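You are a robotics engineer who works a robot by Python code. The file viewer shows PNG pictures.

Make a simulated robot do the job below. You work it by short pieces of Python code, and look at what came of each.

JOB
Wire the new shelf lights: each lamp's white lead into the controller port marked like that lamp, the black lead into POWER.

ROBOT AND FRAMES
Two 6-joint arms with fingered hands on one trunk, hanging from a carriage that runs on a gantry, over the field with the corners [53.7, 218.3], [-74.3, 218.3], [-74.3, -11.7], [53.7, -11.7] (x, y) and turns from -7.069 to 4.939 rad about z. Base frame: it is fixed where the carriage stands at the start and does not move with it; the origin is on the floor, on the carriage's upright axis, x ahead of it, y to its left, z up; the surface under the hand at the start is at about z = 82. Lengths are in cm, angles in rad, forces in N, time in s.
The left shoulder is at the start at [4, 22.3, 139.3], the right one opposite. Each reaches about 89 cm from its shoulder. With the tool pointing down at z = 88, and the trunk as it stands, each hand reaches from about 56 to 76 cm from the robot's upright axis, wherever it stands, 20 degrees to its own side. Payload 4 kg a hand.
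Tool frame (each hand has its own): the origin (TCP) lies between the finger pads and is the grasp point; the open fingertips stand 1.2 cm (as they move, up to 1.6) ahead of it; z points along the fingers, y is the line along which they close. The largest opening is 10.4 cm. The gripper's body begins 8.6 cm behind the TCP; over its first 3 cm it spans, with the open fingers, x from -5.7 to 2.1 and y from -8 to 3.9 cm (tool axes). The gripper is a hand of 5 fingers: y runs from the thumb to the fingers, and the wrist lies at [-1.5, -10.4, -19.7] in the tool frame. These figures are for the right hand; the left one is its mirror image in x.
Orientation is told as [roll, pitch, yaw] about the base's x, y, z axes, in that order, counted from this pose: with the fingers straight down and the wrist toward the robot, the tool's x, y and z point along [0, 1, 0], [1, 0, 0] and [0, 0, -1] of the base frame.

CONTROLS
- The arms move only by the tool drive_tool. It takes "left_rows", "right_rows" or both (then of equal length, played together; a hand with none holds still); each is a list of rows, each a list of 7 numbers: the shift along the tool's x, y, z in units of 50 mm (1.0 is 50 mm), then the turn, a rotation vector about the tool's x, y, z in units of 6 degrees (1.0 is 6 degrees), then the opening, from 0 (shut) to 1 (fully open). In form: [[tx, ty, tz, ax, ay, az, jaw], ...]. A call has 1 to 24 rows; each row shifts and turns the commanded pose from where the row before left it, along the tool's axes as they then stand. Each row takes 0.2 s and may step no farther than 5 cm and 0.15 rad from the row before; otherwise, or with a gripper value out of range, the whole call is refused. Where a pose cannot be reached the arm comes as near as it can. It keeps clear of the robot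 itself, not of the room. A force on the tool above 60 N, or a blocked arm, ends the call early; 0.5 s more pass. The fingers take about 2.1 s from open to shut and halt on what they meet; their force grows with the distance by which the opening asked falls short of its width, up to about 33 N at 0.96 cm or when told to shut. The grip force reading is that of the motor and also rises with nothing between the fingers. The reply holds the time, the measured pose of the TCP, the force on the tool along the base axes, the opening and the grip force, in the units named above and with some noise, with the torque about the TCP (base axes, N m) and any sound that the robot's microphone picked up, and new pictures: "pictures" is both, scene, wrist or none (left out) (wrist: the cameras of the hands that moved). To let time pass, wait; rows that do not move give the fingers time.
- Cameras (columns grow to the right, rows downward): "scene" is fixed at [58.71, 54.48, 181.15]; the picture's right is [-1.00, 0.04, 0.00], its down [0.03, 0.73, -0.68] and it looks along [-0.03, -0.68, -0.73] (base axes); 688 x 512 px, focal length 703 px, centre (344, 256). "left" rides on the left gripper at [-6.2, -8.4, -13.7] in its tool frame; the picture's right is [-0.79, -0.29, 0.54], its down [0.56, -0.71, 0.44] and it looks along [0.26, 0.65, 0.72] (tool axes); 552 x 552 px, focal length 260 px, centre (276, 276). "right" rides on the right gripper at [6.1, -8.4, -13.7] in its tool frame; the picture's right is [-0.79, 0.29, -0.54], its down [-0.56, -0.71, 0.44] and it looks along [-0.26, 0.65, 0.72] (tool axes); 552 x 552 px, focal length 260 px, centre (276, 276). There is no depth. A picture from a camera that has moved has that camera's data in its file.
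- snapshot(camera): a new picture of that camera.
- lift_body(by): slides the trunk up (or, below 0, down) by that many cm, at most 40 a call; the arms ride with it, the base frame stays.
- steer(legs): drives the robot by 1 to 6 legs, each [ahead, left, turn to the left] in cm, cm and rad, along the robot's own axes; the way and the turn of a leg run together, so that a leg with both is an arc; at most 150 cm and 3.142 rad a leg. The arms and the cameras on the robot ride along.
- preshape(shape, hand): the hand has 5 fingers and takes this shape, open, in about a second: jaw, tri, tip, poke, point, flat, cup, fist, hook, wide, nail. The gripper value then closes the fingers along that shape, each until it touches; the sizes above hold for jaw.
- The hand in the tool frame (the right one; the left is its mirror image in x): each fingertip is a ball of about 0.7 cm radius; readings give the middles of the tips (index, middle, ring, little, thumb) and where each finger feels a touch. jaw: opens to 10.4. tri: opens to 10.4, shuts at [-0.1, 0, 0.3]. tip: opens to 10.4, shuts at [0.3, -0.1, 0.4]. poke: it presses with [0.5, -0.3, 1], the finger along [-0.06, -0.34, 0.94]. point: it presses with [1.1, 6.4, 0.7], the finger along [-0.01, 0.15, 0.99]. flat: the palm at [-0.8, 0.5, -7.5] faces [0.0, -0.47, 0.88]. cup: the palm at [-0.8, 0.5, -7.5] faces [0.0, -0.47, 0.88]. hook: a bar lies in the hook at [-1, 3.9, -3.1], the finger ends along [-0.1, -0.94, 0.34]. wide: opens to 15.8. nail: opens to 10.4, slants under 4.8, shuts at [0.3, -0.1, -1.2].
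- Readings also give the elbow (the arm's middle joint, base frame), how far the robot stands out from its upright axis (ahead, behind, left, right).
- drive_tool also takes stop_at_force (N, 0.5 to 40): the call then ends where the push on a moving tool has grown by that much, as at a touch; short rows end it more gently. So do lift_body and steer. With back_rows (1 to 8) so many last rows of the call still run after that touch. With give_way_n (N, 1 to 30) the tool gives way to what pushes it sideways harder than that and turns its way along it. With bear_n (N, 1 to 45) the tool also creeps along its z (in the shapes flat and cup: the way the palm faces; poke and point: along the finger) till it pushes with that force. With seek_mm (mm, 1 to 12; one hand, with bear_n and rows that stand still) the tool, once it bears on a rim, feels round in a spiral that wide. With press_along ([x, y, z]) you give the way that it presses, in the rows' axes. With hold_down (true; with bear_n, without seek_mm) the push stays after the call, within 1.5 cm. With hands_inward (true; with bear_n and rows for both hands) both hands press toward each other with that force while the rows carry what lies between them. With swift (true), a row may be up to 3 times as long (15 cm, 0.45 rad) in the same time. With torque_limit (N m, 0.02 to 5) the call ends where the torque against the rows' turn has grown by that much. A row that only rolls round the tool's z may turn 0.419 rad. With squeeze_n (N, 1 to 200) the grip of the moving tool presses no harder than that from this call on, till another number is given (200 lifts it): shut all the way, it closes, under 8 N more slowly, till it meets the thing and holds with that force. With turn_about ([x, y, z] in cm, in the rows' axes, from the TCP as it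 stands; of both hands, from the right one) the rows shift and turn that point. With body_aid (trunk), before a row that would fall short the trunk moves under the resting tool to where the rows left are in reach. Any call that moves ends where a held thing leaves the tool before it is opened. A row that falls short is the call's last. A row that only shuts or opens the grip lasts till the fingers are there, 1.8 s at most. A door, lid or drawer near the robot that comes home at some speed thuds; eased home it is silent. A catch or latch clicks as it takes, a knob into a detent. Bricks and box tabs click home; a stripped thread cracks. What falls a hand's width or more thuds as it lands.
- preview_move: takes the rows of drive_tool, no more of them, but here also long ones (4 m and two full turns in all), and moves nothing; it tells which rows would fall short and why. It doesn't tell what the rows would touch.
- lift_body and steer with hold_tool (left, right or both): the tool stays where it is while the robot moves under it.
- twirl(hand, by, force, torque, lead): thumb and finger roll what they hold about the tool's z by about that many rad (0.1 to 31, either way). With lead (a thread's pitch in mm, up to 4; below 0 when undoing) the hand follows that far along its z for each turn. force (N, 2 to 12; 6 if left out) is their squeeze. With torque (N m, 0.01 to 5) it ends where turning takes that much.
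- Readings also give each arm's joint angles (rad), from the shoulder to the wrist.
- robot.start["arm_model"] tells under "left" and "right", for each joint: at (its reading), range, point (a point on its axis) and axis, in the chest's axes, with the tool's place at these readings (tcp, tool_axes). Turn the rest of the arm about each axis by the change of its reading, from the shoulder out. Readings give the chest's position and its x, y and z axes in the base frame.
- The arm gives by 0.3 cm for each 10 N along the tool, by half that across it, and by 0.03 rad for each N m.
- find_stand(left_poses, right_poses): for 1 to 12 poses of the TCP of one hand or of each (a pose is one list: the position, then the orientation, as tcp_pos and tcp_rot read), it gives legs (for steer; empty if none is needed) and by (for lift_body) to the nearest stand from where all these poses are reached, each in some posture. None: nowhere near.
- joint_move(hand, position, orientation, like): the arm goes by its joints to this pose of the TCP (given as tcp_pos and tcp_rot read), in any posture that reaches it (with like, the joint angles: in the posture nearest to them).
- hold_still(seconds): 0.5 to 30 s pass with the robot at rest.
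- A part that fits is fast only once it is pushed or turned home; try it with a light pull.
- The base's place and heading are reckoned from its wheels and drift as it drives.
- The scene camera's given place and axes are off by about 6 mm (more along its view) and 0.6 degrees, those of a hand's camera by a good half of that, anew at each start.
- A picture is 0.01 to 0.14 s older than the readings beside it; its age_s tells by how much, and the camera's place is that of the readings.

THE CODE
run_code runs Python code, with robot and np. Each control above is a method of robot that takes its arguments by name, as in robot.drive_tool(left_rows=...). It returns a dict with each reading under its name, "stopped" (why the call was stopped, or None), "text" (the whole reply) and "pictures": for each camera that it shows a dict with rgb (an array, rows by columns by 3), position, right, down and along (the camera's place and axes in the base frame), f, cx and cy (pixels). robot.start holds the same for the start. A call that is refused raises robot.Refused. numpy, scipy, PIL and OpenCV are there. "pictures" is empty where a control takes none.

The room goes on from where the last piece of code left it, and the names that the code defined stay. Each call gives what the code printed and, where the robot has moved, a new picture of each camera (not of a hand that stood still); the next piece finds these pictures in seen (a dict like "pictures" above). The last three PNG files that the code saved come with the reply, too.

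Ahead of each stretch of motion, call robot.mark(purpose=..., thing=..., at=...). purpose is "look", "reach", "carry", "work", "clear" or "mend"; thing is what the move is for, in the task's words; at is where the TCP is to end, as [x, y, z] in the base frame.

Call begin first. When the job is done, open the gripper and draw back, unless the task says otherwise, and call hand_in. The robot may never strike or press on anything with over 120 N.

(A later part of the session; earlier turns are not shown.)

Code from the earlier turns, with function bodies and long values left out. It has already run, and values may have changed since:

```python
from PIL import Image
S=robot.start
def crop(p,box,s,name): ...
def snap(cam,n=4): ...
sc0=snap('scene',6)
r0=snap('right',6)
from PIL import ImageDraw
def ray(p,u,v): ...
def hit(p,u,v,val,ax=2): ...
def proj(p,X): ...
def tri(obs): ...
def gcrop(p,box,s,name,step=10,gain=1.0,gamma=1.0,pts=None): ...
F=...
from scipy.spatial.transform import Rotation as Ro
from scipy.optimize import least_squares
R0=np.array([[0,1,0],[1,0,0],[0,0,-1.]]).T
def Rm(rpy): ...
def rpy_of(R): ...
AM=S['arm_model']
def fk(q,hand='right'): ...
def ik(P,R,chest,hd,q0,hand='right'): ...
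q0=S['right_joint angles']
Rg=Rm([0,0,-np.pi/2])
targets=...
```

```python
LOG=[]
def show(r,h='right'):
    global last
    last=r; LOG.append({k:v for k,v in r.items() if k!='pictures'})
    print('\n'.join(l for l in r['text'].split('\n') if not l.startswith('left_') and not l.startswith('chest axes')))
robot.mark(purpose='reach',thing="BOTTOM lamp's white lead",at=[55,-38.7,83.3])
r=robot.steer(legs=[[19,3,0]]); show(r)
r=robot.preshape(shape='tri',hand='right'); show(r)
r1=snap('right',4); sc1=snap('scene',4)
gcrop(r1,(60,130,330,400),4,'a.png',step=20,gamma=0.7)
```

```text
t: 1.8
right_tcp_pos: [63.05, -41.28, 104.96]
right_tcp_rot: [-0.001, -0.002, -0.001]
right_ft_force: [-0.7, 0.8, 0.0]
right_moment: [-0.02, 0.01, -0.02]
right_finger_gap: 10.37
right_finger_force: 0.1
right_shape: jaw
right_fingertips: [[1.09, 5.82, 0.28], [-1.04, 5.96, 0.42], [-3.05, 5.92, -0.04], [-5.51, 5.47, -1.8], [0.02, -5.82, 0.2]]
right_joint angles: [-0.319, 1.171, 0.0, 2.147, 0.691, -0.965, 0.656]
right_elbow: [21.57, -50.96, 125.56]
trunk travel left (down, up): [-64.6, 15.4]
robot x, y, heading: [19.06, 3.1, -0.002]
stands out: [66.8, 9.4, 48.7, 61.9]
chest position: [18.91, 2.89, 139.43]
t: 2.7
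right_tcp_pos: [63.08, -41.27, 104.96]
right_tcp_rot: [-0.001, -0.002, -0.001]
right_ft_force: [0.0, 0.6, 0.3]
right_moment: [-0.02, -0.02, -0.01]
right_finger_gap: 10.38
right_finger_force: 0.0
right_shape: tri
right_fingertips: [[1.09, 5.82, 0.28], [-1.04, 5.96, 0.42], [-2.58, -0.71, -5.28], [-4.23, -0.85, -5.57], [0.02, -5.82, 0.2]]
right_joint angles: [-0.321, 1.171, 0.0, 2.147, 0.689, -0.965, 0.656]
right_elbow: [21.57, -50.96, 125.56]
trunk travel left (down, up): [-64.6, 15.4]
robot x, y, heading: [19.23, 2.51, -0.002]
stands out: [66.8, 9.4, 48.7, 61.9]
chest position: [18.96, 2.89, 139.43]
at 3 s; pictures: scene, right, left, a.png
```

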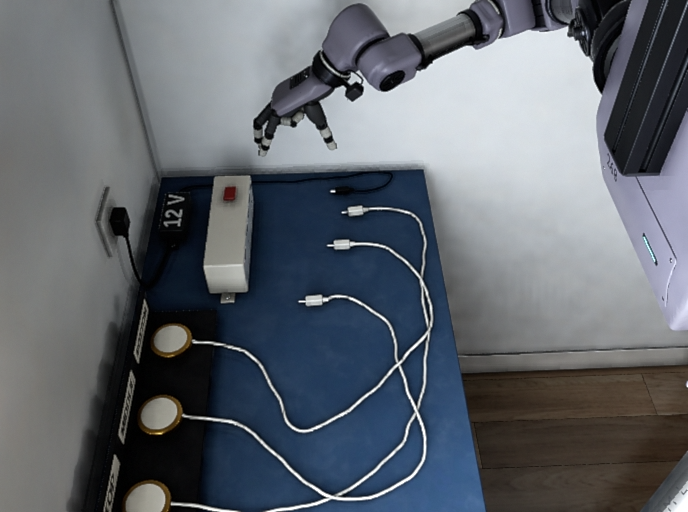

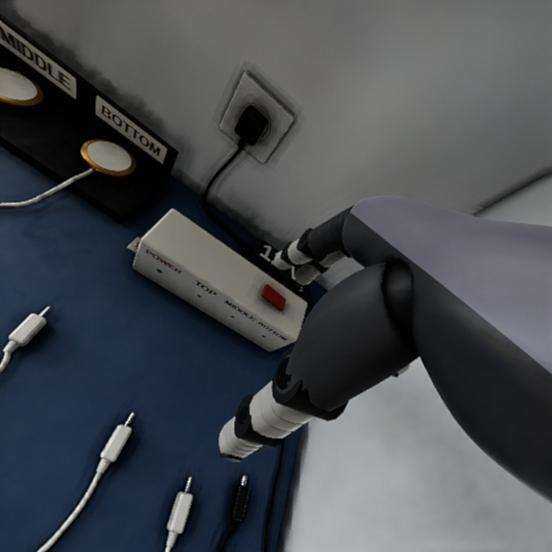

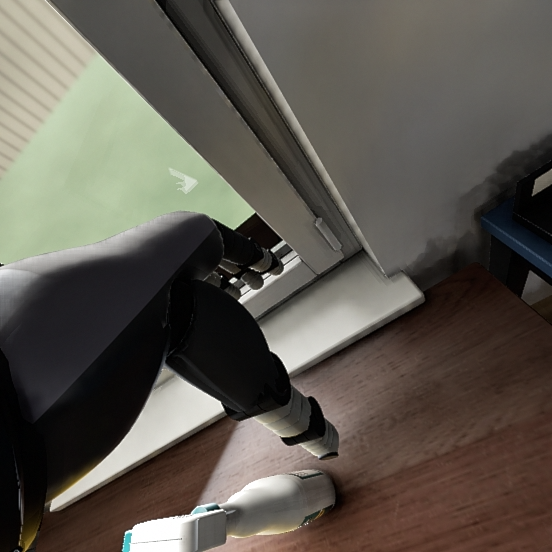

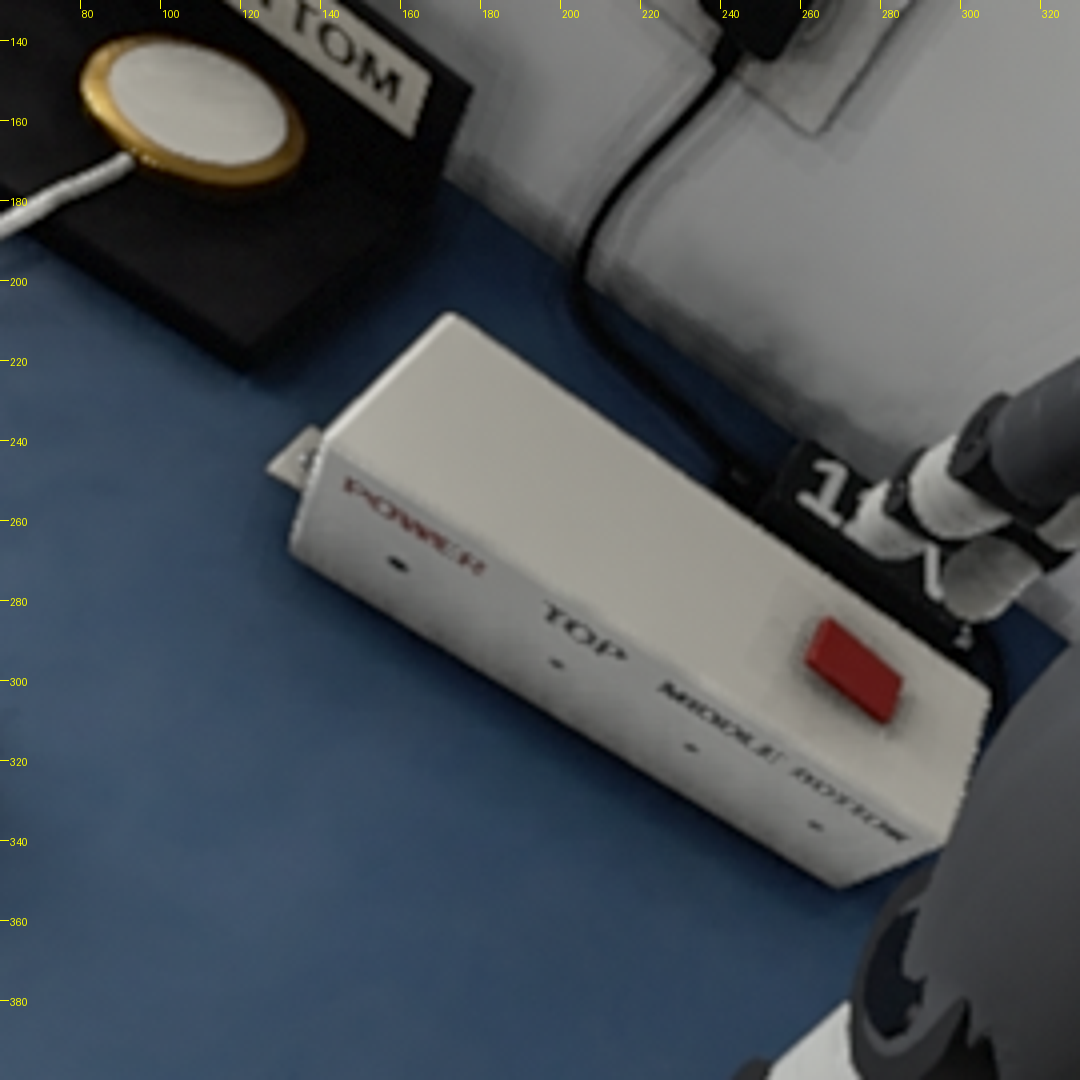

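```python
gcrop(r1,(90,400,270,552),6,'a.png',step=10,gamma=0.7)
gcrop(r1,(0,295,70,365),10,'b.png',step=10,gamma=0.7)
def blob(p,u,v,rad=4,dark=True):
    g=np.asarray(p['rgb']).astype(float).mean(2)
    for it in range(3):
        iu,iv=int(u),int(v)
        w=g[iv-rad:iv+rad+1,iu-rad:iu+rad+1]
        yy,xx=np.mgrid[iv-rad:iv+rad+1,iu-rad:iu+rad+1]+0.5
        b=np.ones_like(w,bool); b[1:-1,1:-1]=False
        A=np.c_[xx[b],yy[b],np.ones(b.sum())]; c=np.linalg.lstsq(A,w[b],rcond=None)[0]
        d=(c[0]*xx+c[1]*yy+c[2]-w)*(1 if dark else -1); d=np.clip(d-0.3*d.max(),0,None)
        u,v=(d*xx).sum()/d.sum(),(d*yy).sum()/d.sum()
    return u,v
PO={'POWER':[],'TOP':[],'MIDDLE':[],'BOTTOM':[]}
for k,a,b in zip(PO,[(207,185.7),(235.5,207.3),(260,226),(283,243.5)],[(159.5,271),(199,295.7),(232.5,316.7),(263.7,336.3)]):
    PO[k]+= [(r0,*blob(r0,*a)),(r1,*blob(r1,*b))]
    print(k,[np.array(o[1:]) for o in PO[k]],*tri(PO[k]))
```

```text
POWER [array([207.13, 185.87]), array([159.48, 271.1 ])] [ 72.47 -31.54  86.28] [0.01, 0.01]
TOP [array([235.52, 207.48]), array([199.22, 296.03])] [ 72.47 -37.53  86.26] [0.01, 0.01]
MIDDLE [array([259.98, 226.03]), array([232.78, 316.99])] [ 72.47 -43.02  86.25] [0.02, 0.02]
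BOTTOM [array([287.58, 246.24]), array([263.81, 336.42])] [ 72.87 -49.22  85.78] [0.46, 0.46]
at 3 s; pictures: a.png, b.png
```

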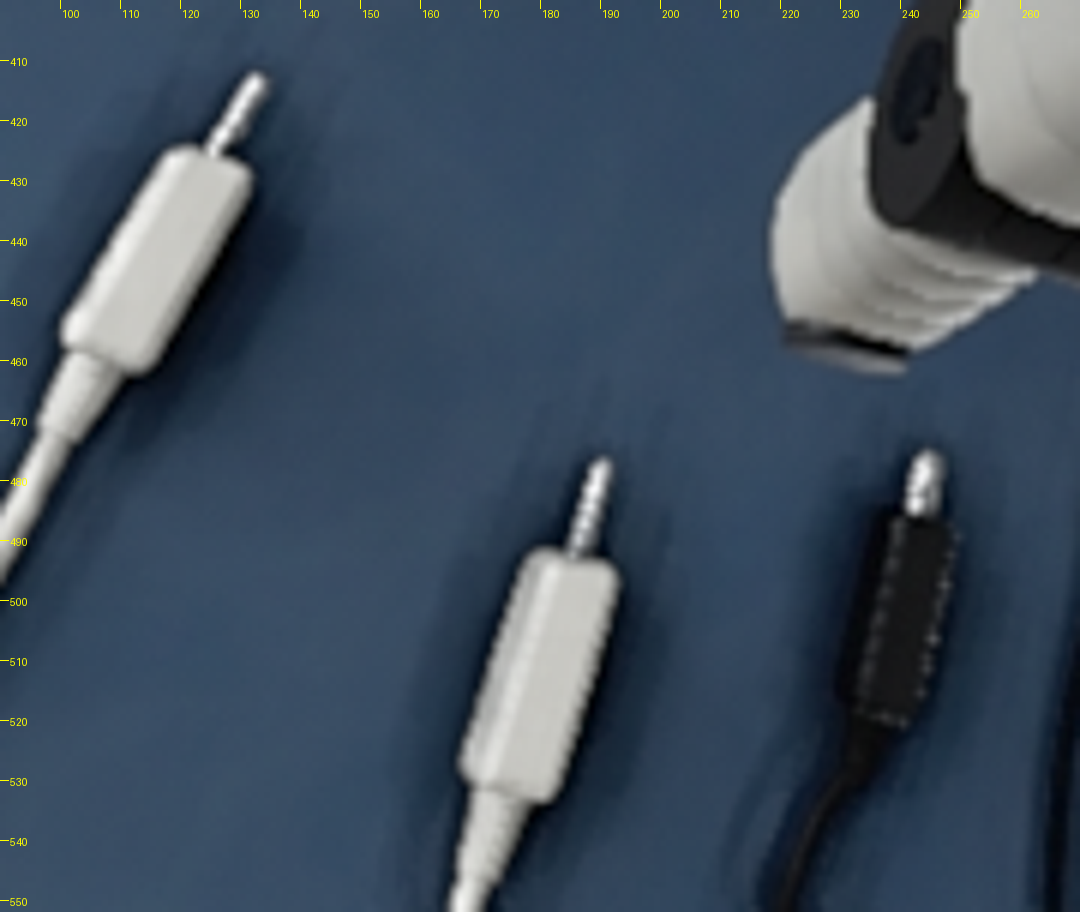

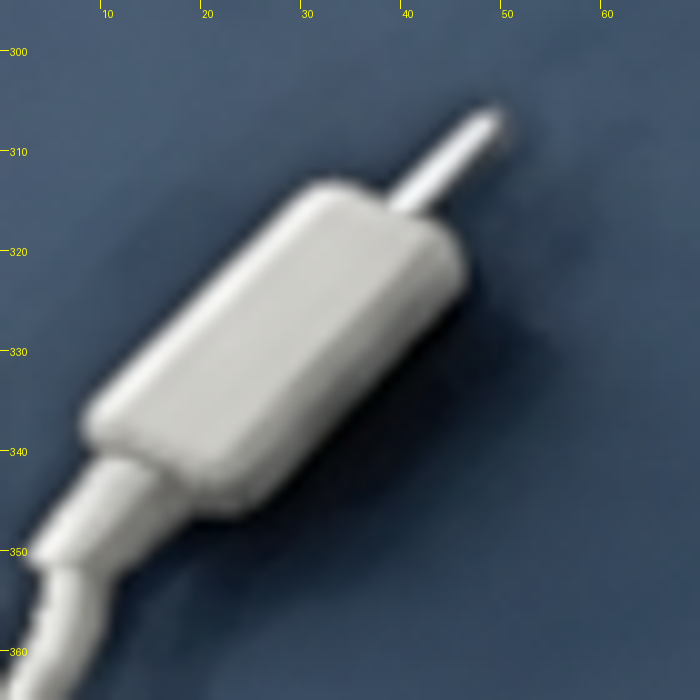

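```python
PO['BOTTOM'][0]=(r0,*blob(r0,283,243.5,rad=3)); print(PO['BOTTOM'][0][1:],*tri(PO['BOTTOM']))
G={'tipB':((195,274),(133.3,412)),'tipT':((235.8,320),(190.7,476)),'tipK':((272.3,331),(244.7,475)),'tipM':((135.8,199.3),(50,306)),
'bootB':((177.8,302.5),(99.7,472)),'bootT':((225.3,354),(168.7,547)),'bootM':((114.7,219.3),(7,352)),'tab':((180,171.5),(126.3,247))}
for k,(a,b) in G.items(): print(k,*tri([(r0,*a),(r1,*b)]))
def pose(r=None):
    r=r or last
    return np.array(r['right_tcp_pos'],float),Rm(r['right_tcp_rot'])
CMD={}
CMD['p'],CMD['R']=pose(); CMD['g']=1.0
from scipy.interpolate import CubicSpline
def mkrows(poses,start=None):
    p,R=start or (CMD['p'],CMD['R']); rows=[]
    for P,Rn,g in poses:
        rows.append([*map(float,(R.T@(P-p))/5),*map(float,Ro.from_matrix(R.T@Rn).as_rotvec()/np.radians(6)),float(g)]); p,R=P,Rn
    return rows
def path(pts,R1=None,g1=None,n=10,rot_end=1.0,g_end=1.0):
    # smooth path from the commanded pose through pts; eased; turn and opening on the way
    p0,Ra,g0=CMD['p'],CMD['R'],CMD['g']; R1=Ra if R1 is None else R1; g1=g0 if g1 is None else g1
    P=np.array([p0]+[np.array(q,float) for q in pts]); L=np.r_[0,np.cumsum(np.linalg.norm(np.diff(P,axis=0),axis=1)+1e-6)]; L/=L[-1]
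    cs=CubicSpline(L,P,bc_type='natural'); rv=Ro.from_matrix(Ra.T@R1).as_rotvec(); out=[]
    ease=lambda t:0.5*t+0.5*(3*t*t-2*t**3)
    for i in range(1,n+1):
        t=i/n; out.append((cs(ease(t)),Ra@Ro.from_rotvec(rv*ease(min(1,t/rot_end))).as_matrix(),g0+(g1-g0)*min(1,t/g_end)))
    return out
def go(poses,sync=False,**kw):
    r=robot.drive_tool(right_rows=mkrows(poses),**kw); show(r)
    CMD['p'],CMD['R'],CMD['g']=poses[-1]
    if r['stopped'] or sync: CMD['p'],CMD['R']=pose(r)
    return r
ps=path([[54.7,-38.6,90]],Rm([0,0,-np.pi/2]),3.6/10.4,n=15)
print(np.abs(np.array(mkrows(ps))).max(0))
print(robot.preview_move(right_rows=mkrows(ps))['text'])
q=last['right_joint angles']
for P,R,g in ps:
    q,e,pts=ik(P,R,np.array(last['chest position']),0,q); print(P,q,round(e,2),pts[3])
```

```text
(np.float64(283.8435392680123), np.float64(244.4426090368092)) [ 72.64 -48.72  85.96] [0.07, 0.07]
tipB [ 57.89 -38.44  83.35] [0.02, 0.02]
tipT [ 54.79 -47.3   83.56] [0.02, 0.02]
tipK [ 56.81 -53.81  83.22] [0.0, 0.0]
tipM [ 63.45 -24.83  83.27] [0.01, 0.01]
bootB [ 52.5  -38.73  83.24] [0.01, 0.01]
bootT [ 49.34 -47.99  83.69] [0.0, 0.0]
bootM [ 58.02 -25.36  83.77] [0.03, 0.03]
tab [ 74.6  -25.85  83.26] [0.0, 0.0]
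[0.1  0.14 0.25 0.   0.   1.25 0.96]
every row is in reach
right fingertips at the last pose, as now bent (base frame): [[55.7, -44.4, 89.6], [53.6, -44.5, 89.5], [52.0, -37.9, 95.1], [50.4, -37.6, 95.6], [54.6, -32.7, 89.7]]
[ 62.75 -41.16 104.37] [-0.29  1.08  0.    2.16  0.62 -1.05  0.68] 0.0 [ 21.17 -49.8  123.09]
[ 62.32 -41.03 103.6 ] [-0.28  0.99  0.    2.17  0.53 -1.13  0.71] 0.0 [ 20.73 -48.24 120.53]
[ 61.81 -40.86 102.69] [-0.26  0.89  0.    2.17  0.43 -1.21  0.75] 0.0 [ 20.35 -46.14 117.69]
[ 61.23 -40.68 101.65] [-0.24  0.78  0.    2.17  0.32 -1.29  0.78] 0.0 [ 20.1  -43.52 114.86]
[ 60.6  -40.48 100.53] [-0.22  0.66  0.    2.16  0.2  -1.37  0.81] 0.0 [ 20.   -40.57 112.28]
[ 59.93 -40.27  99.34] [-0.2   0.55  0.    2.14  0.07 -1.42  0.85] 0.0 [ 20.03 -37.49 110.14]
[ 59.24 -40.05  98.1 ] [-0.19  0.46  0.    2.11 -0.05 -1.47  0.91] 0.0 [ 20.16 -34.54 108.5 ]
[ 58.54 -39.82  96.86] [-0.18  0.37  0.    2.07 -0.16 -1.5   0.97] 0.0 [ 20.36 -31.9  107.32]
[ 57.85 -39.6   95.62] [-0.16  0.3   0.    2.03 -0.26 -1.53  1.05] 0.0 [ 20.61 -29.65 106.52]
[ 57.18 -39.39  94.43] [-0.15  0.25  0.    1.98 -0.35 -1.56  1.13] 0.0 [ 20.91 -27.83 105.99]
[ 56.55 -39.19  93.31] [-0.14  0.2   0.    1.94 -0.41 -1.59  1.22] 0.0 [ 21.25 -26.4  105.64]
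[ 55.97 -39.01  92.27] [-0.13  0.17  0.    1.9  -0.46 -1.61  1.31] 0.0 [ 21.6  -25.33 105.42]
[ 55.46 -38.84  91.36] [-0.12  0.15  0.    1.86 -0.49 -1.64  1.39] 0.0 [ 21.94 -24.55 105.28]
[ 55.03 -38.71  90.59] [-0.11  0.13  0.    1.82 -0.51 -1.67  1.46] 0.0 [ 22.26 -24.   105.2 ]
[ 54.7 -38.6  90. ] [-0.1   0.12  0.    1.8  -0.53 -1.69  1.52] 0.0 [ 22.51 -23.65 105.15]
at 3 s; pictures: scene
```

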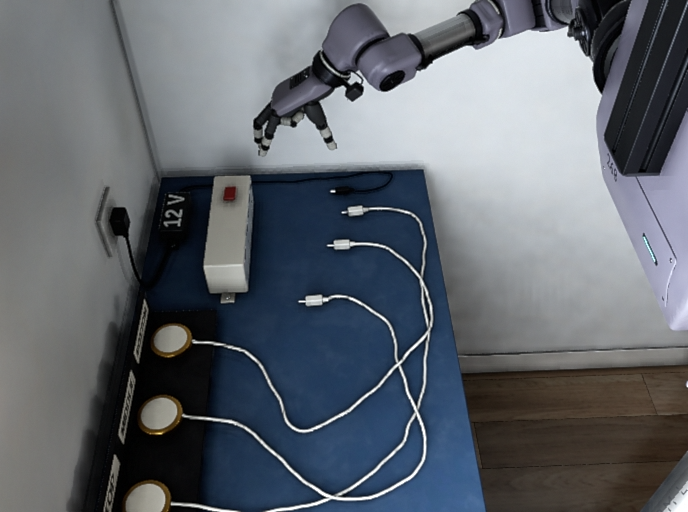

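```python
robot.mark(purpose='reach',thing="BOTTOM lamp's white lead",at=[54.7,-38.6,83.4])
ps=path([[54.7,-38.6,88.5]],Rm([0,0,-np.pi/2+0.054]),3.4/10.4,n=15)
r=go(ps)
r2=snap('right',4); sc2=snap('scene',4)
gcrop(r2,(170,230,370,430),5,'a.png',step=10,gamma=0.7)
gcrop(sc2,(280,130,420,270),7,'b.png',step=10,gamma=0.7)
gcrop(r2,(0,0,240,160),5,'c.png',step=10,gamma=0.7,pts=[proj(r2,tri(v)[0]) for v in PO.values()])
```

```text
t: 6.2
right_tcp_pos: [54.7, -38.6, 88.52]
right_tcp_rot: [-0.005, 0.001, -1.514]
right_ft_force: [0.2, 0.3, 0.0]
right_moment: [0.01, -0.02, 0.0]
right_finger_gap: 3.23
right_finger_force: 0.0
right_shape: tri
right_fingertips: [[0.76, 2.21, 0.48], [-1.07, 2.18, 0.37], [-2.66, -0.76, -5.57], [-4.14, -1.01, -6.14], [-0.01, -2.19, 0.16]]
right_joint angles: [-0.126, 0.129, 0.0, 1.775, -0.517, -1.618, 1.501]
right_elbow: [21.67, -23.67, 105.13]
right joints allow a turn about the tool's z of: [0.698, -3.665]
trunk travel left (down, up): [-64.6, 15.4]
robot x, y, heading: [19.22, 2.51, -0.002]
stands out: [66.8, 9.4, 48.7, 47.7]
chest position: [18.96, 2.89, 139.43]
at 6 s; pictures: scene, right, a.png, b.png, c.png
```

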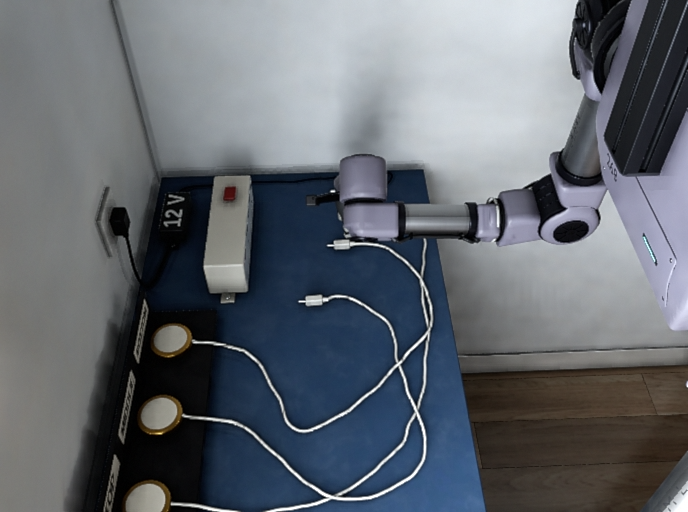

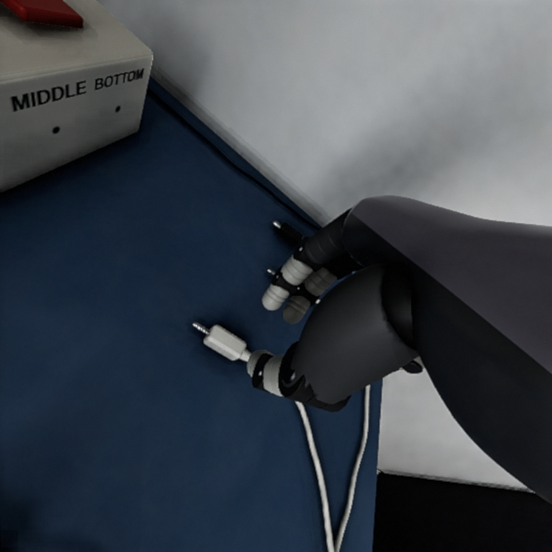

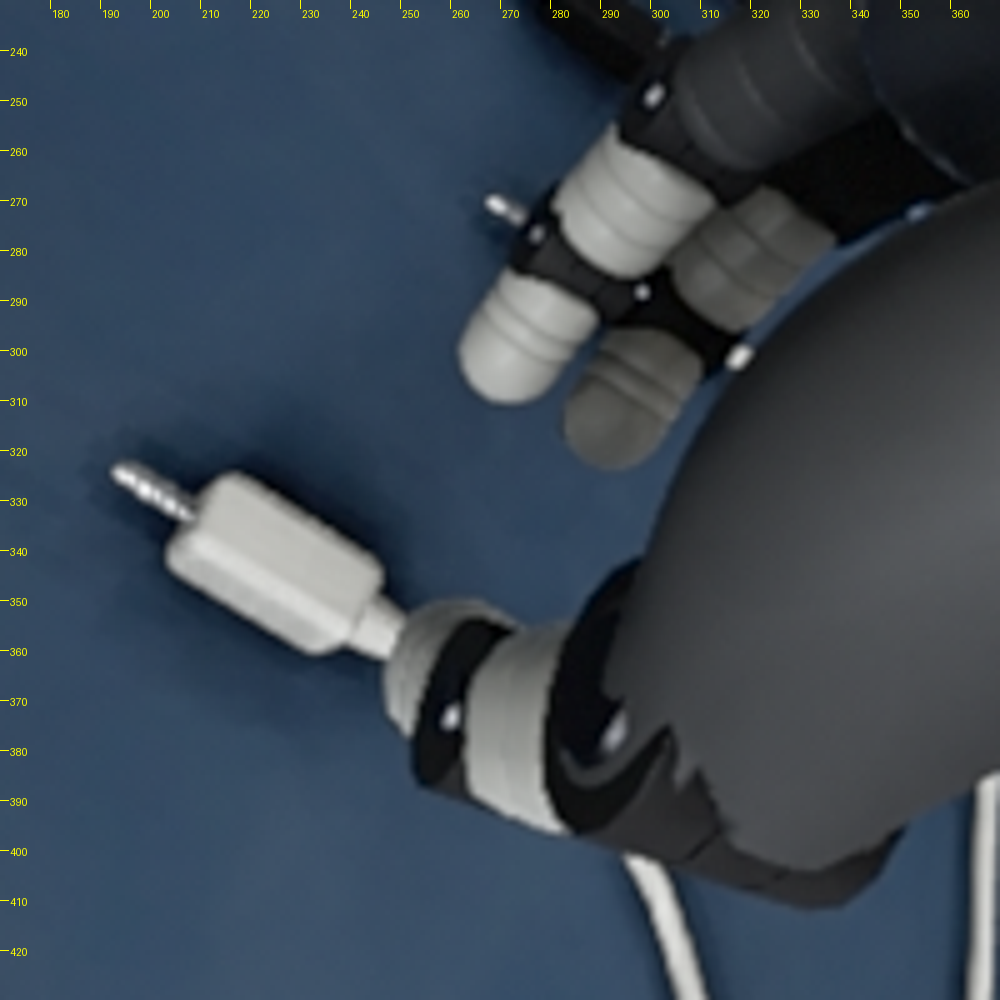

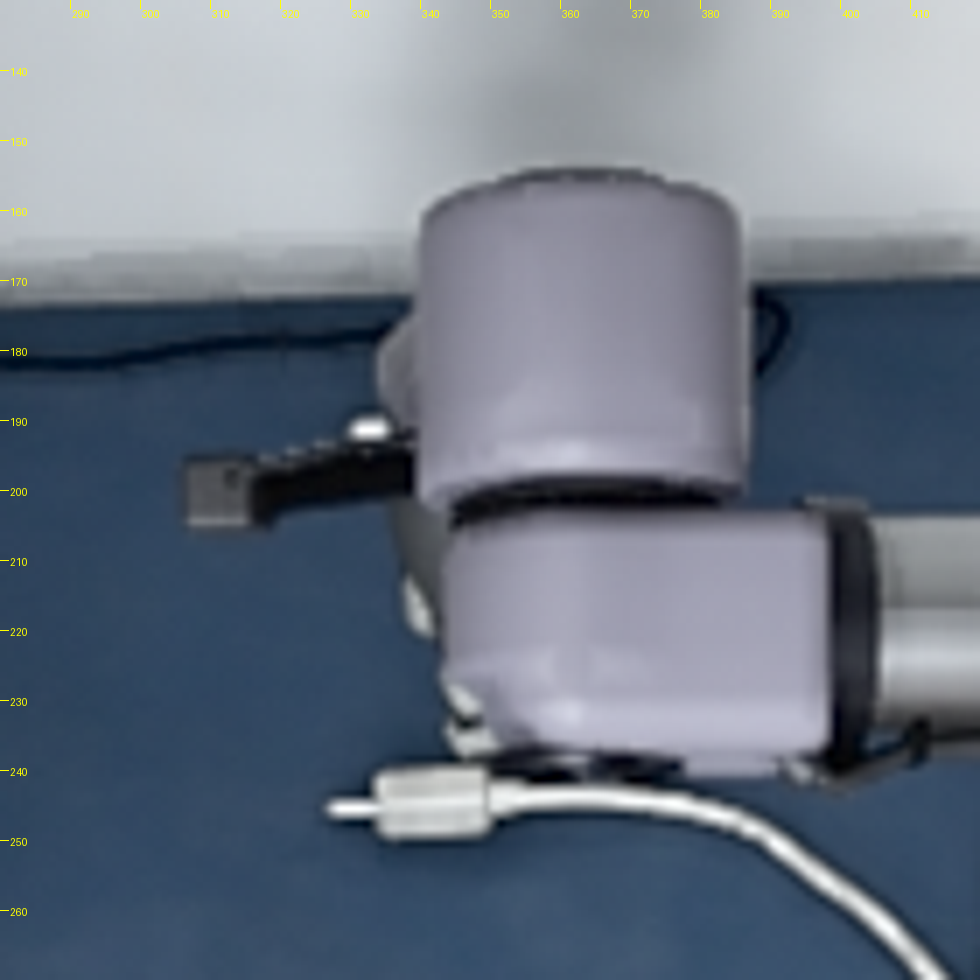

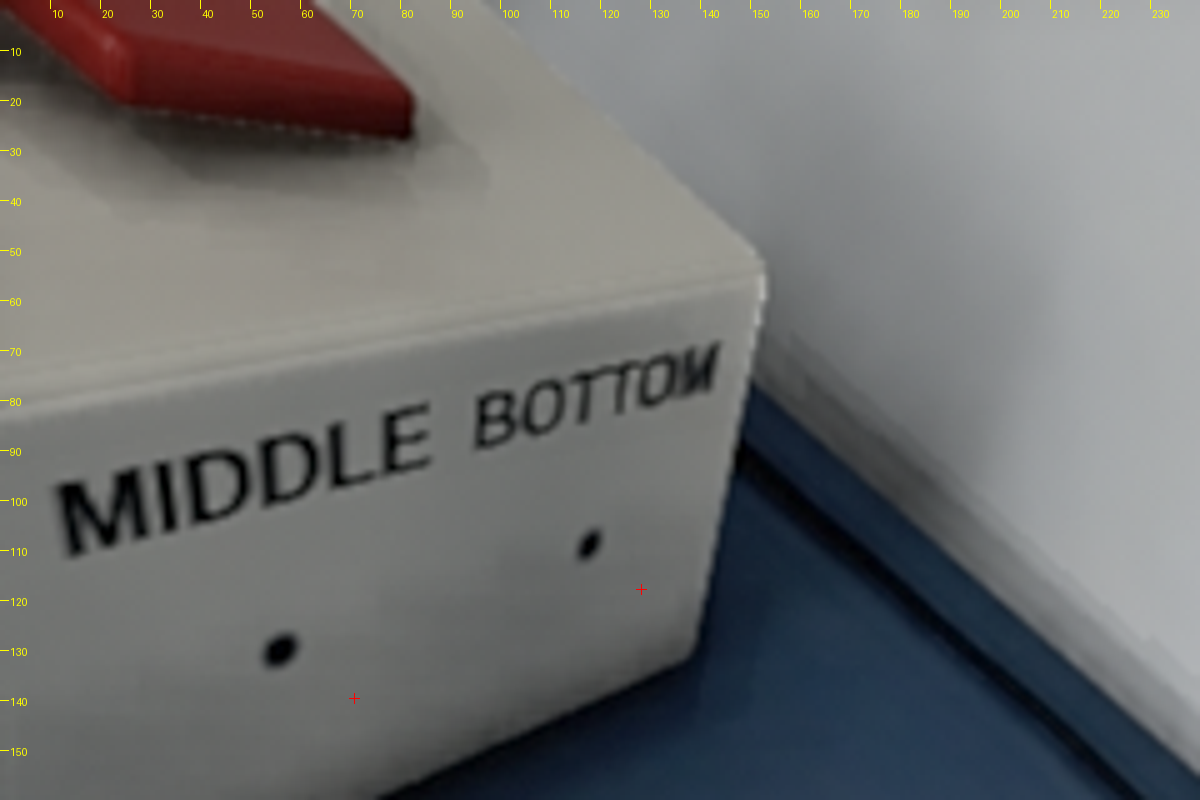

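```python
import cv2
def getpose_for(r): return np.array(r['right_tcp_pos'],float),Rm(r['right_tcp_rot'])
def camR(p): 
    M=np.array([p['right'],p['down'],p['along']]).T; U,_,Vt=np.linalg.svd(M); return U@Vt
for p,r in [(r0,S),(r1,LOG[1]),(r2,LOG[2])]:
    P,R=getpose_for(r); print(np.round(R.T@(p['position']-P),3), np.round((R.T@camR(p)).T,4).tolist())
P,R=getpose_for(LOG[2])
ft=[proj(r2,P+R@np.array(t)) for t in LOG[2]['right_fingertips']]
print(ft)
gcrop(r2,(180,255,330,405),8,'a.png',step=10,gamma=0.7,pts=ft+[proj(r2,q) for q in [[57.89,-38.44,83.35],[54.79,-47.3,83.56],[52.5,-38.73,83.24]]])
P,R=getpose_for(LOG[1])
ft=[proj(r1,P+R@np.array(t)) for t in LOG[1]['right_fingertips']]
gcrop(r1,(255,225,335,305),10,'b.png',step=10,gamma=0.7,pts=ft)
gcrop(r2,(255,205,325,275),10,'c.png',step=10,gamma=0.6,pts=[proj(r2,[56.81,-53.81,83.22])])
print(blob(r2,56,130,6),blob(r2,118,109,6))
```

```text
[  6.04  -8.47 -13.64] [[-0.7895, 0.2907, -0.5406], [-0.5587, -0.7051, 0.4367], [-0.2542, 0.6468, 0.719]]
[  6.07  -8.51 -13.58] [[-0.7889, 0.2915, -0.541], [-0.559, -0.7061, 0.4347], [-0.2553, 0.6454, 0.7199]]
[  6.08  -8.29 -13.74] [[-0.7904, 0.2872, -0.5411], [-0.5558, -0.7078, 0.4361], [-0.2577, 0.6454, 0.719]]
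[array([269.27, 300.46]), array([290.16, 313.71]), array([369.01, 337.92]), array([398.95, 354.09]), array([259.94, 362.04])]
(np.float64(56.12233743305967), np.float64(130.14376675620863)) (np.float64(117.92355663607394), np.float64(109.01814544457793))
at 6 s; pictures: a.png, b.png, c.png
```

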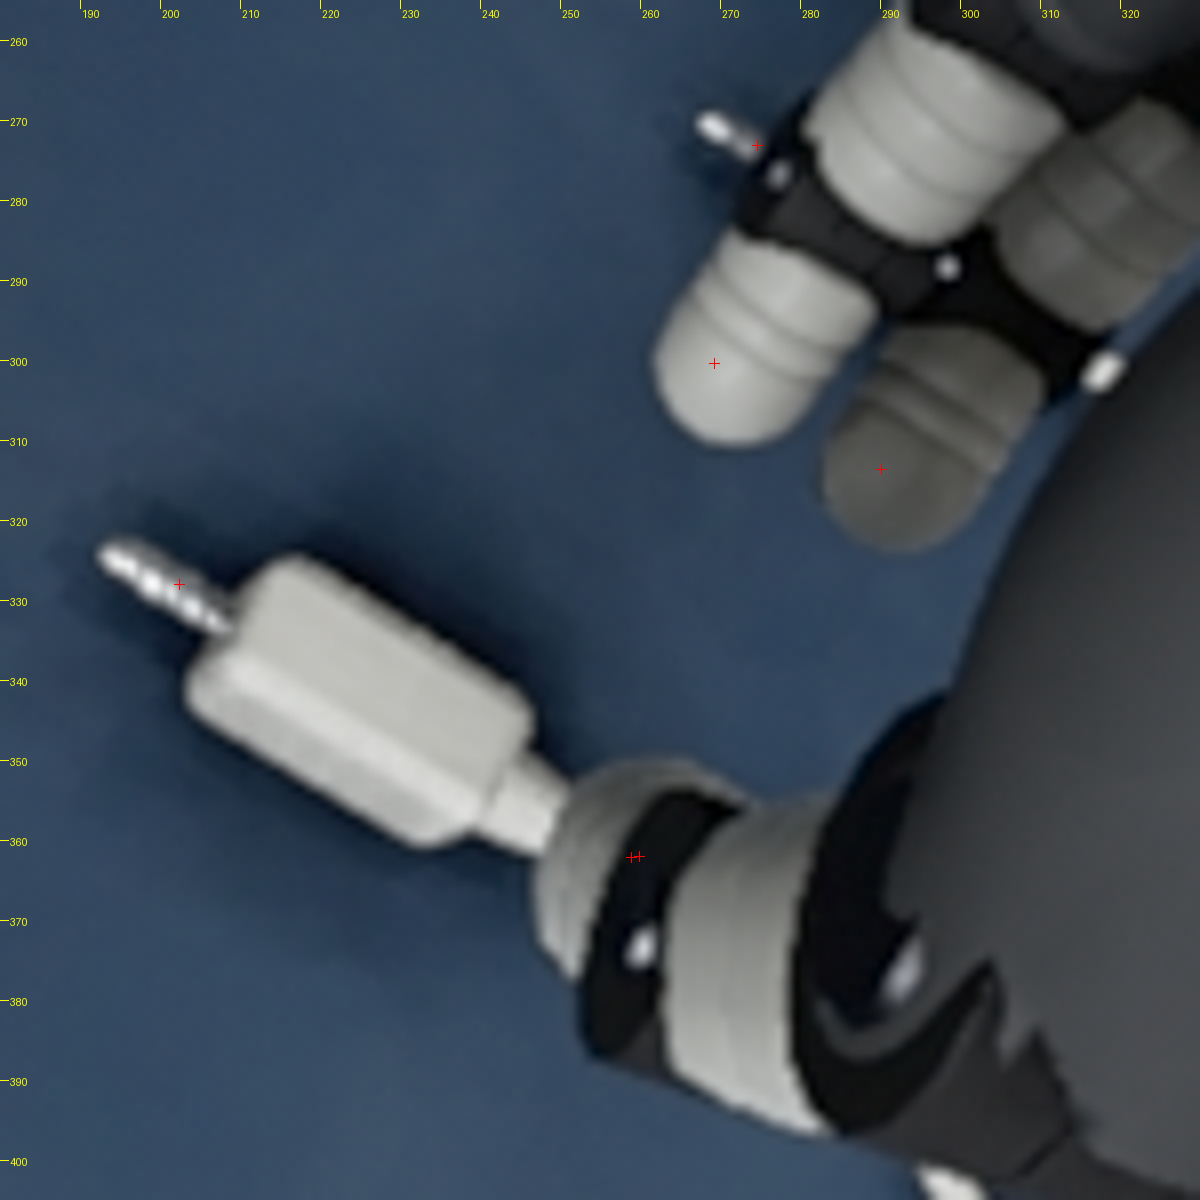

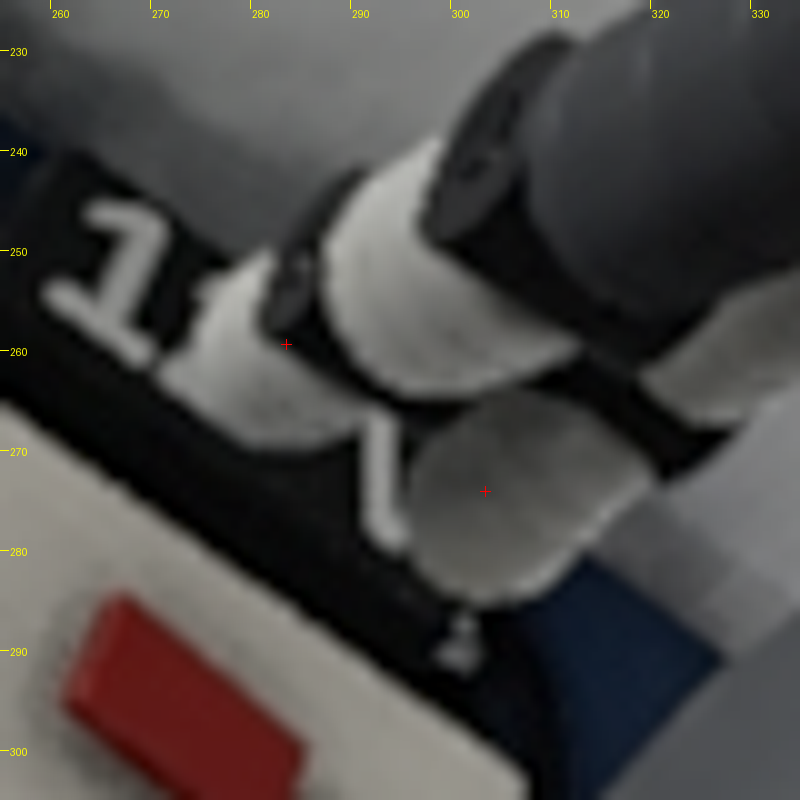

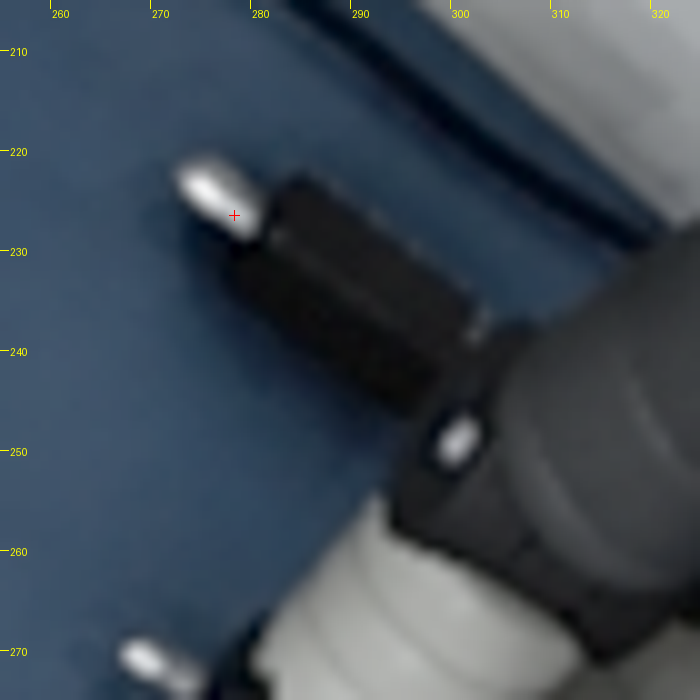

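```python
rr=robot.snapshot(camera='right'); print(rr['text']); print(rr['pictures']['right']['position'], r2['position'], r['pictures'].keys(), seen['right']['position'])
V={'r0':r0,'r1':r1,'r2':r2,'sc':sc0}
OBS=[]
def add(view,name,uv,s=0.5): OBS.append((view,name,np.array(uv,float),s))
for k in PO:
    add('r0',k,PO[k][0][1:] if k!='BOTTOM' else (283,243.6),0.3); add('r1',k,PO[k][1][1:],0.3)
add('r2','MIDDLE',(56.12,130.14),0.3); add('r2','BOTTOM',(117.92,109.02),0.3)
for k,(a,b) in G.items(): add('r0',k,a,0.6); add('r1',k,b,0.6)
for k in ['tipB','tipT','tipK','tipM','bootB','bootT','bootM','tab']: add('sc',k,F[k][0],0.6)
add('r2','tipB',(192.3,323.3),.6); add('r2','tipT',(267,269.7),.6); add('r2','tipK',(273.3,221.7),.6)
add('r0','cFL',(184.5,186),.7); add('r1','cFL',(132,266.5),.7); add('sc','cFL',(248.3,292.3),.7)
add('r1','cFR',(269.5,352),.7); add('r2','cFR',(139,131),.7)
add('r0','sw',(297,221.5),.7); add('r1','sw',(281.7,311),.7); add('r2','sw',(82,27.5),1)
FT=[((0.76,2.21,0.48),(271.5,301)),((-1.07,2.18,0.37),(292.3,314.3)),((1.09,5.82,0.28),(283,260.7)),((-1.04,5.96,0.42),(304.3,276)),((-0.01,-2.19,0.16),(260,363))]
CT=np.array([6.06,-8.42,-13.66]); CRt=np.array([[-0.7895, 0.290, -0.541], [-0.558, -0.706, 0.436], [-0.256, 0.646, 0.719]]).T
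U_,_,Vt_=np.linalg.svd(CRt); CRt=U_@Vt_
def ba(usek=False,verbose=True):
    names=sorted({o[1] for o in OBS}); vs=[v for v in V if v!='sc']
    X0=np.array([tri([(V[v],*uv) for v,n,uv,s in OBS if n==k])[0] for k in names])
    def cam(x,v):
        p=V[v];R=camR(p);c=np.array(p['position'],float)
        if v=='sc': return c+x[6:9],R@Ro.from_rotvec(x[9:12]).as_matrix()
        e=x[17+6*vs.index(v):23+6*vs.index(v)]
        c=c+R@x[0:3]+e[:3]; R=Ro.from_rotvec(e[3:]).as_matrix()@R@Ro.from_rotvec(x[3:6]).as_matrix()
        if v=='r0':
            Rz=Ro.from_euler('z',x[14]).as_matrix(); c=Rz@c+[x[12],x[13],0];R=Rz@R
        return c,R
    def pj(x,c,R,X,p,hand):
        d=R.T@(X-c); n=d[:2]/d[2]
        if hand: n=n*(1+x[15]*(n@n))*(1+x[16])
        return np.array([p['cx'],p['cy']])+p['f']*n
    nb=17+6*len(vs)
    def f(x):
        X=x[nb:].reshape(-1,3); cs={v:cam(x,v) for v in V}; res=[]
        for v,n,uv,s in OBS: res+=list((pj(x,*cs[v],X[names.index(n)],V[v],v!='sc')-uv)/s)
        for t,uv in FT: res+=list((pj(x,CT+CRt@x[:3],CRt@Ro.from_rotvec(x[3:6]).as_matrix(),np.array(t),r0,True)-uv)/1.0)
        res+=list(x[:3]/0.3)+list(x[3:6]/0.006)+list(x[6:9]/0.6)+list(x[9:12]/0.01)+list(x[12:14]/0.3)+[x[14]/0.004,x[15]/(0.05 if usek else 1e-5),x[16]/(0.02 if usek else 1e-5)]
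        res+=list((x[17:nb].reshape(-1,6)/np.array([.05,.05,.05,.002,.002,.002])).ravel())
        return np.array(res)
    s=least_squares(f,np.r_[np.zeros(nb),X0.ravel()],x_scale='jac'); x=s.x
    W={k:x[nb:].reshape(-1,3)[i] for i,k in enumerate(names)}
    if verbose:
        print('cost',round(s.cost,1),'hand',np.round(x[:3],2),np.round(x[3:6],4).tolist(),'scene',x[6:9],np.round(x[9:12],4).tolist(),'odo',np.round(x[12:15],4).tolist(),'k,f',np.round(x[15:17],4).tolist())
        print({k:np.round(v,2).tolist() for k,v in W.items()})
        rs=s.fun[:2*len(OBS)].reshape(-1,2)
        print('big',[(o[0],o[1],np.round(r_*o[3],1).tolist()) for o,r_ in zip(OBS,rs) if np.abs(r_).max()>1.5])
        print('view',np.round(x[17:nb].reshape(-1,6),3).tolist())
    return x,W
x,W=ba(); xk,Wk=ba(True)
```

```text
taken
Traceback (most recent call last):
  File "code12", line 2, in <module>
    rr=robot.snapshot(camera='right'); print(rr['text']); print(rr['pictures']['right']['position'], r2['position'], r['pictures'].keys(), seen['right']['position'])
                                                                                                                     ~^^^^^^^^^^^^
KeyError: 'pictures'
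at 6 s; pictures: none, as the robot has not moved
```

```python
print(rr['pictures']['right']['position'], r2['position'], seen['right']['position'])
V={'r0':r0,'r1':r1,'r2':r2,'sc':sc0}
OBS=[]
def add(view,name,uv,s=0.5): OBS.append((view,name,np.array(uv,float),s))
for k in PO:
    add('r0',k,PO[k][0][1:] if k!='BOTTOM' else (283,243.6),0.3); add('r1',k,PO[k][1][1:],0.3)
add('r2','MIDDLE',(56.12,130.14),0.3); add('r2','BOTTOM',(117.92,109.02),0.3)
for k,(a,b) in G.items(): add('r0',k,a,0.6); add('r1',k,b,0.6)
for k in ['tipB','tipT','tipK','tipM','bootB','bootT','bootM','tab']: add('sc',k,F[k][0],0.6)
add('r2','tipB',(192.3,323.3),.6); add('r2','tipT',(267,269.7),.6); add('r2','tipK',(273.3,221.7),.6)
add('r0','cFL',(184.5,186),.7); add('r1','cFL',(132,266.5),.7); add('sc','cFL',(248.3,292.3),.7)
add('r1','cFR',(269.5,352),.7); add('r2','cFR',(139,131),.7)
add('r0','sw',(297,221.5),.7); add('r1','sw',(281.7,311),.7); add('r2','sw',(82,27.5),1)
FT=[((0.76,2.21,0.48),(271.5,301)),((-1.07,2.18,0.37),(292.3,314.3)),((1.09,5.82,0.28),(283,260.7)),((-1.04,5.96,0.42),(304.3,276)),((-0.01,-2.19,0.16),(260,363))]
CT=np.array([6.06,-8.42,-13.66]); CRt=np.array([[-0.7895, 0.290, -0.541], [-0.558, -0.706, 0.436], [-0.256, 0.646, 0.719]]).T
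U_,_,Vt_=np.linalg.svd(CRt); CRt=U_@Vt_
def ba(usek=False,verbose=True):
    names=sorted({o[1] for o in OBS}); vs=[v for v in V if v!='sc']
    X0=np.array([tri([(V[v],*uv) for v,n,uv,s in OBS if n==k])[0] for k in names])
    CR={v:camR(V[v]) for v in V}
    def cam(x,v):
        p=V[v];R=CR[v];c=np.array(p['position'],float)
        if v=='sc': return c+x[6:9],R@Ro.from_rotvec(x[9:12]).as_matrix()
        e=x[17+6*vs.index(v):23+6*vs.index(v)]
        c=c+R@x[0:3]+e[:3]; R=Ro.from_rotvec(e[3:]).as_matrix()@R@Ro.from_rotvec(x[3:6]).as_matrix()
        if v=='r0':
            Rz=Ro.from_euler('z',x[14]).as_matrix(); c=Rz@c+[x[12],x[13],0];R=Rz@R
        return c,R
    def pj(x,c,R,X,p,hand):
        d=R.T@(X-c); n=d[:2]/d[2]
        if hand: n=n*(1+x[15]*(n@n))*(1+x[16])
        return np.array([p['cx'],p['cy']])+p['f']*n
    nb=17+6*len(vs)
    def f(x):
        X=x[nb:].reshape(-1,3); cs={v:cam(x,v) for v in V}; res=[]
        for v,n,uv,s in OBS: res+=list((pj(x,*cs[v],X[names.index(n)],V[v],v!='sc')-uv)/s)
        cf=(CT+CRt@x[:3],CRt@Ro.from_rotvec(x[3:6]).as_matrix())
        for t,uv in FT: res+=list((pj(x,*cf,np.array(t),r0,True)-uv)/1.0)
        res+=list(x[:3]/0.3)+list(x[3:6]/0.006)+list(x[6:9]/0.6)+list(x[9:12]/0.01)+list(x[12:14]/0.3)+[x[14]/0.004,x[15]/(0.05 if usek else 1e-5),x[16]/(0.02 if usek else 1e-5)]
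        res+=list((x[17:nb].reshape(-1,6)/np.array([.05,.05,.05,.002,.002,.002])).ravel())
        return np.array(res)
    s=least_squares(f,np.r_[np.zeros(nb),X0.ravel()],x_scale='jac'); x=s.x
    W={k:x[nb:].reshape(-1,3)[i] for i,k in enumerate(names)}
    if verbose:
        print('cost',round(s.cost,1),'hand',np.round(x[:3],2),np.round(x[3:6],4).tolist(),'scene',x[6:9],np.round(x[9:12],4).tolist(),'odo',np.round(x[12:15],4).tolist(),'k,f',np.round(x[15:17],4).tolist())
        print({k:np.round(v,2).tolist() for k,v in W.items()})
        rs=s.fun[:2*len(OBS)].reshape(-1,2)
        print('big',[(o[0],o[1],np.round(r_*o[3],1).tolist()) for o,r_ in zip(OBS,rs) if np.abs(r_).max()>1.5])
        print('view',np.round(x[17:nb].reshape(-1,6),3).tolist())
    return x,W
x,W=ba(); xk,Wk=ba(True)
```

```text
[ 60.37 -29.99 102.24] [ 60.37 -29.99 102.24] [ 60.37 -29.99 102.24]
cost 14.3 hand [-0.09  0.03  0.67] [0.0031, 0.0037, -0.0057] scene [ 0.02 -0.08 -0.05] [-0.0045, -0.0029, 0.0026] odo [0.0014, -0.121, 0.0] k,f [-0.0, 0.0]
{'BOTTOM': [73.21, -48.83, 85.67], 'MIDDLE': [73.2, -43.3, 85.65], 'POWER': [73.11, -31.75, 85.67], 'TOP': [73.13, -37.77, 85.67], 'bootB': [53.09, -39.09, 82.65], 'bootM': [58.62, -25.55, 82.8], 'bootT': [49.94, -48.41, 83.0], 'cFL': [73.26, -28.28, 82.27], 'cFR': [73.19, -52.08, 82.4], 'sw': [75.96, -48.37, 89.54], 'tab': [75.46, -25.94, 82.29], 'tipB': [58.5, -38.77, 82.79], 'tipK': [57.46, -54.15, 82.84], 'tipM': [63.96, -25.14, 82.8], 'tipT': [55.43, -47.7, 82.89]}
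big []
view [[0.0, -0.003, 0.001, -0.0, -0.0, 0.0], [0.031, 0.0, 0.013, -0.0, -0.002, 0.0], [-0.031, 0.004, -0.013, 0.0, 0.001, -0.001]]
cost 12.7 hand [-0.1   0.03  0.41] [0.0035, 0.0039, -0.0049] scene [ 0.02 -0.26 -0.09] [-0.0049, -0.0033, 0.0032] odo [-0.0217, -0.0834, 0.0005] k,f [0.0026, 0.0129]
{'BOTTOM': [73.16, -48.75, 85.75], 'MIDDLE': [73.2, -43.28, 85.7], 'POWER': [73.12, -31.8, 85.69], 'TOP': [73.13, -37.79, 85.7], 'bootB': [53.15, -39.06, 82.75], 'bootM': [58.68, -25.59, 82.85], 'bootT': [50.03, -48.32, 83.11], 'cFL': [73.3, -28.35, 82.28], 'cFR': [73.11, -51.97, 82.51], 'sw': [75.9, -48.31, 89.6], 'tab': [75.51, -26.03, 82.29], 'tipB': [58.55, -38.75, 82.87], 'tipK': [57.52, -54.01, 82.96], 'tipM': [64.01, -25.2, 82.83], 'tipT': [55.49, -47.61, 83.0]}
big []
view [[-0.001, -0.002, 0.012, -0.0, -0.001, 0.0], [0.019, 0.004, 0.006, 0.0, -0.001, -0.0], [-0.018, 0.0, -0.017, 0.0, 0.001, -0.0]]
at 6 s; pictures: none, as the robot has not moved
```

```python
def corr(p,scene=False):
    q=dict(p);R=camR(p);c=np.array(p['position'],float)
    if scene: c=c+x[6:9];R=R@Ro.from_rotvec(x[9:12]).as_matrix()
    else: c=c+R@x[:3];R=R@Ro.from_rotvec(x[3:6]).as_matrix()
    q['position']=c;q['right'],q['down'],q['along']=R.T; return q
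def plugR(yaw,pitch=0): return Ro.from_euler('yz',[-pitch,yaw]).as_matrix()
def plug_lines(tip,R,pin=1.4,L=3.0,w=1.5,h=1.2):
    tip=np.array(tip);ln=[(tip,tip+R@[-pin,0,0])]
    c=lambda a,b,d: tip+R@np.array([-pin-a*L,b*w/2,d*h/2])
    for b in(-1,1):
        for d in(-1,1): ln.append((c(0,b,d),c(1,b,d)))
    for a in(0,1):
        for s in(-1,1): ln+= [(c(a,s,-1),c(a,s,1)),(c(a,-1,s),c(a,1,s))]
    return ln
def over(p,lines,s,name=None,pad=15,gamma=0.7,pts=(),box=None):
    uv=np.array([[proj(p,a),proj(p,b)] for a,b in lines]); lo=uv.reshape(-1,2).min(0)-pad; hi=uv.reshape(-1,2).max(0)+pad
    box=box or (int(lo[0]),int(lo[1]),int(hi[0]),int(hi[1]))
    gcrop(p,box,s,'tmp.bmp',step=10,gamma=gamma,pts=[proj(p,q) for q in pts]); im=Image.open('tmp.bmp').convert('RGB'); d=ImageDraw.Draw(im)
    for a,b in uv: d.line([tuple((a-box[:2])*s),tuple((b-box[:2])*s)],fill=(0,255,0))
    if name: im.save(name)
    return im
def side(ims,name):
    im=Image.new('RGB',(sum(i.width for i in ims),max(i.height for i in ims)));o=0
    for i in ims: im.paste(i,(o,0));o+=i.width
    im.save(name)
ln=plug_lines(W['tipB'],plugR(0.058))
side([over(corr(r2),ln,10,pad=8),over(corr(r1),ln,10,pad=8),over(corr(sc0,True),ln,12,pad=5)],'a.png')
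ln=plug_lines(W['tipK'],plugR(0.02),pin=1.0,L=2.8,w=1.2,h=1.2)
side([over(corr(r2),ln,12,pad=8,gamma=.5),over(corr(r1),ln,10,pad=8,gamma=.5),over(corr(sc0,True),ln,12,pad=5,gamma=.5)],'b.png')
```

```text
at 6 s; pictures: a.png, b.png
```

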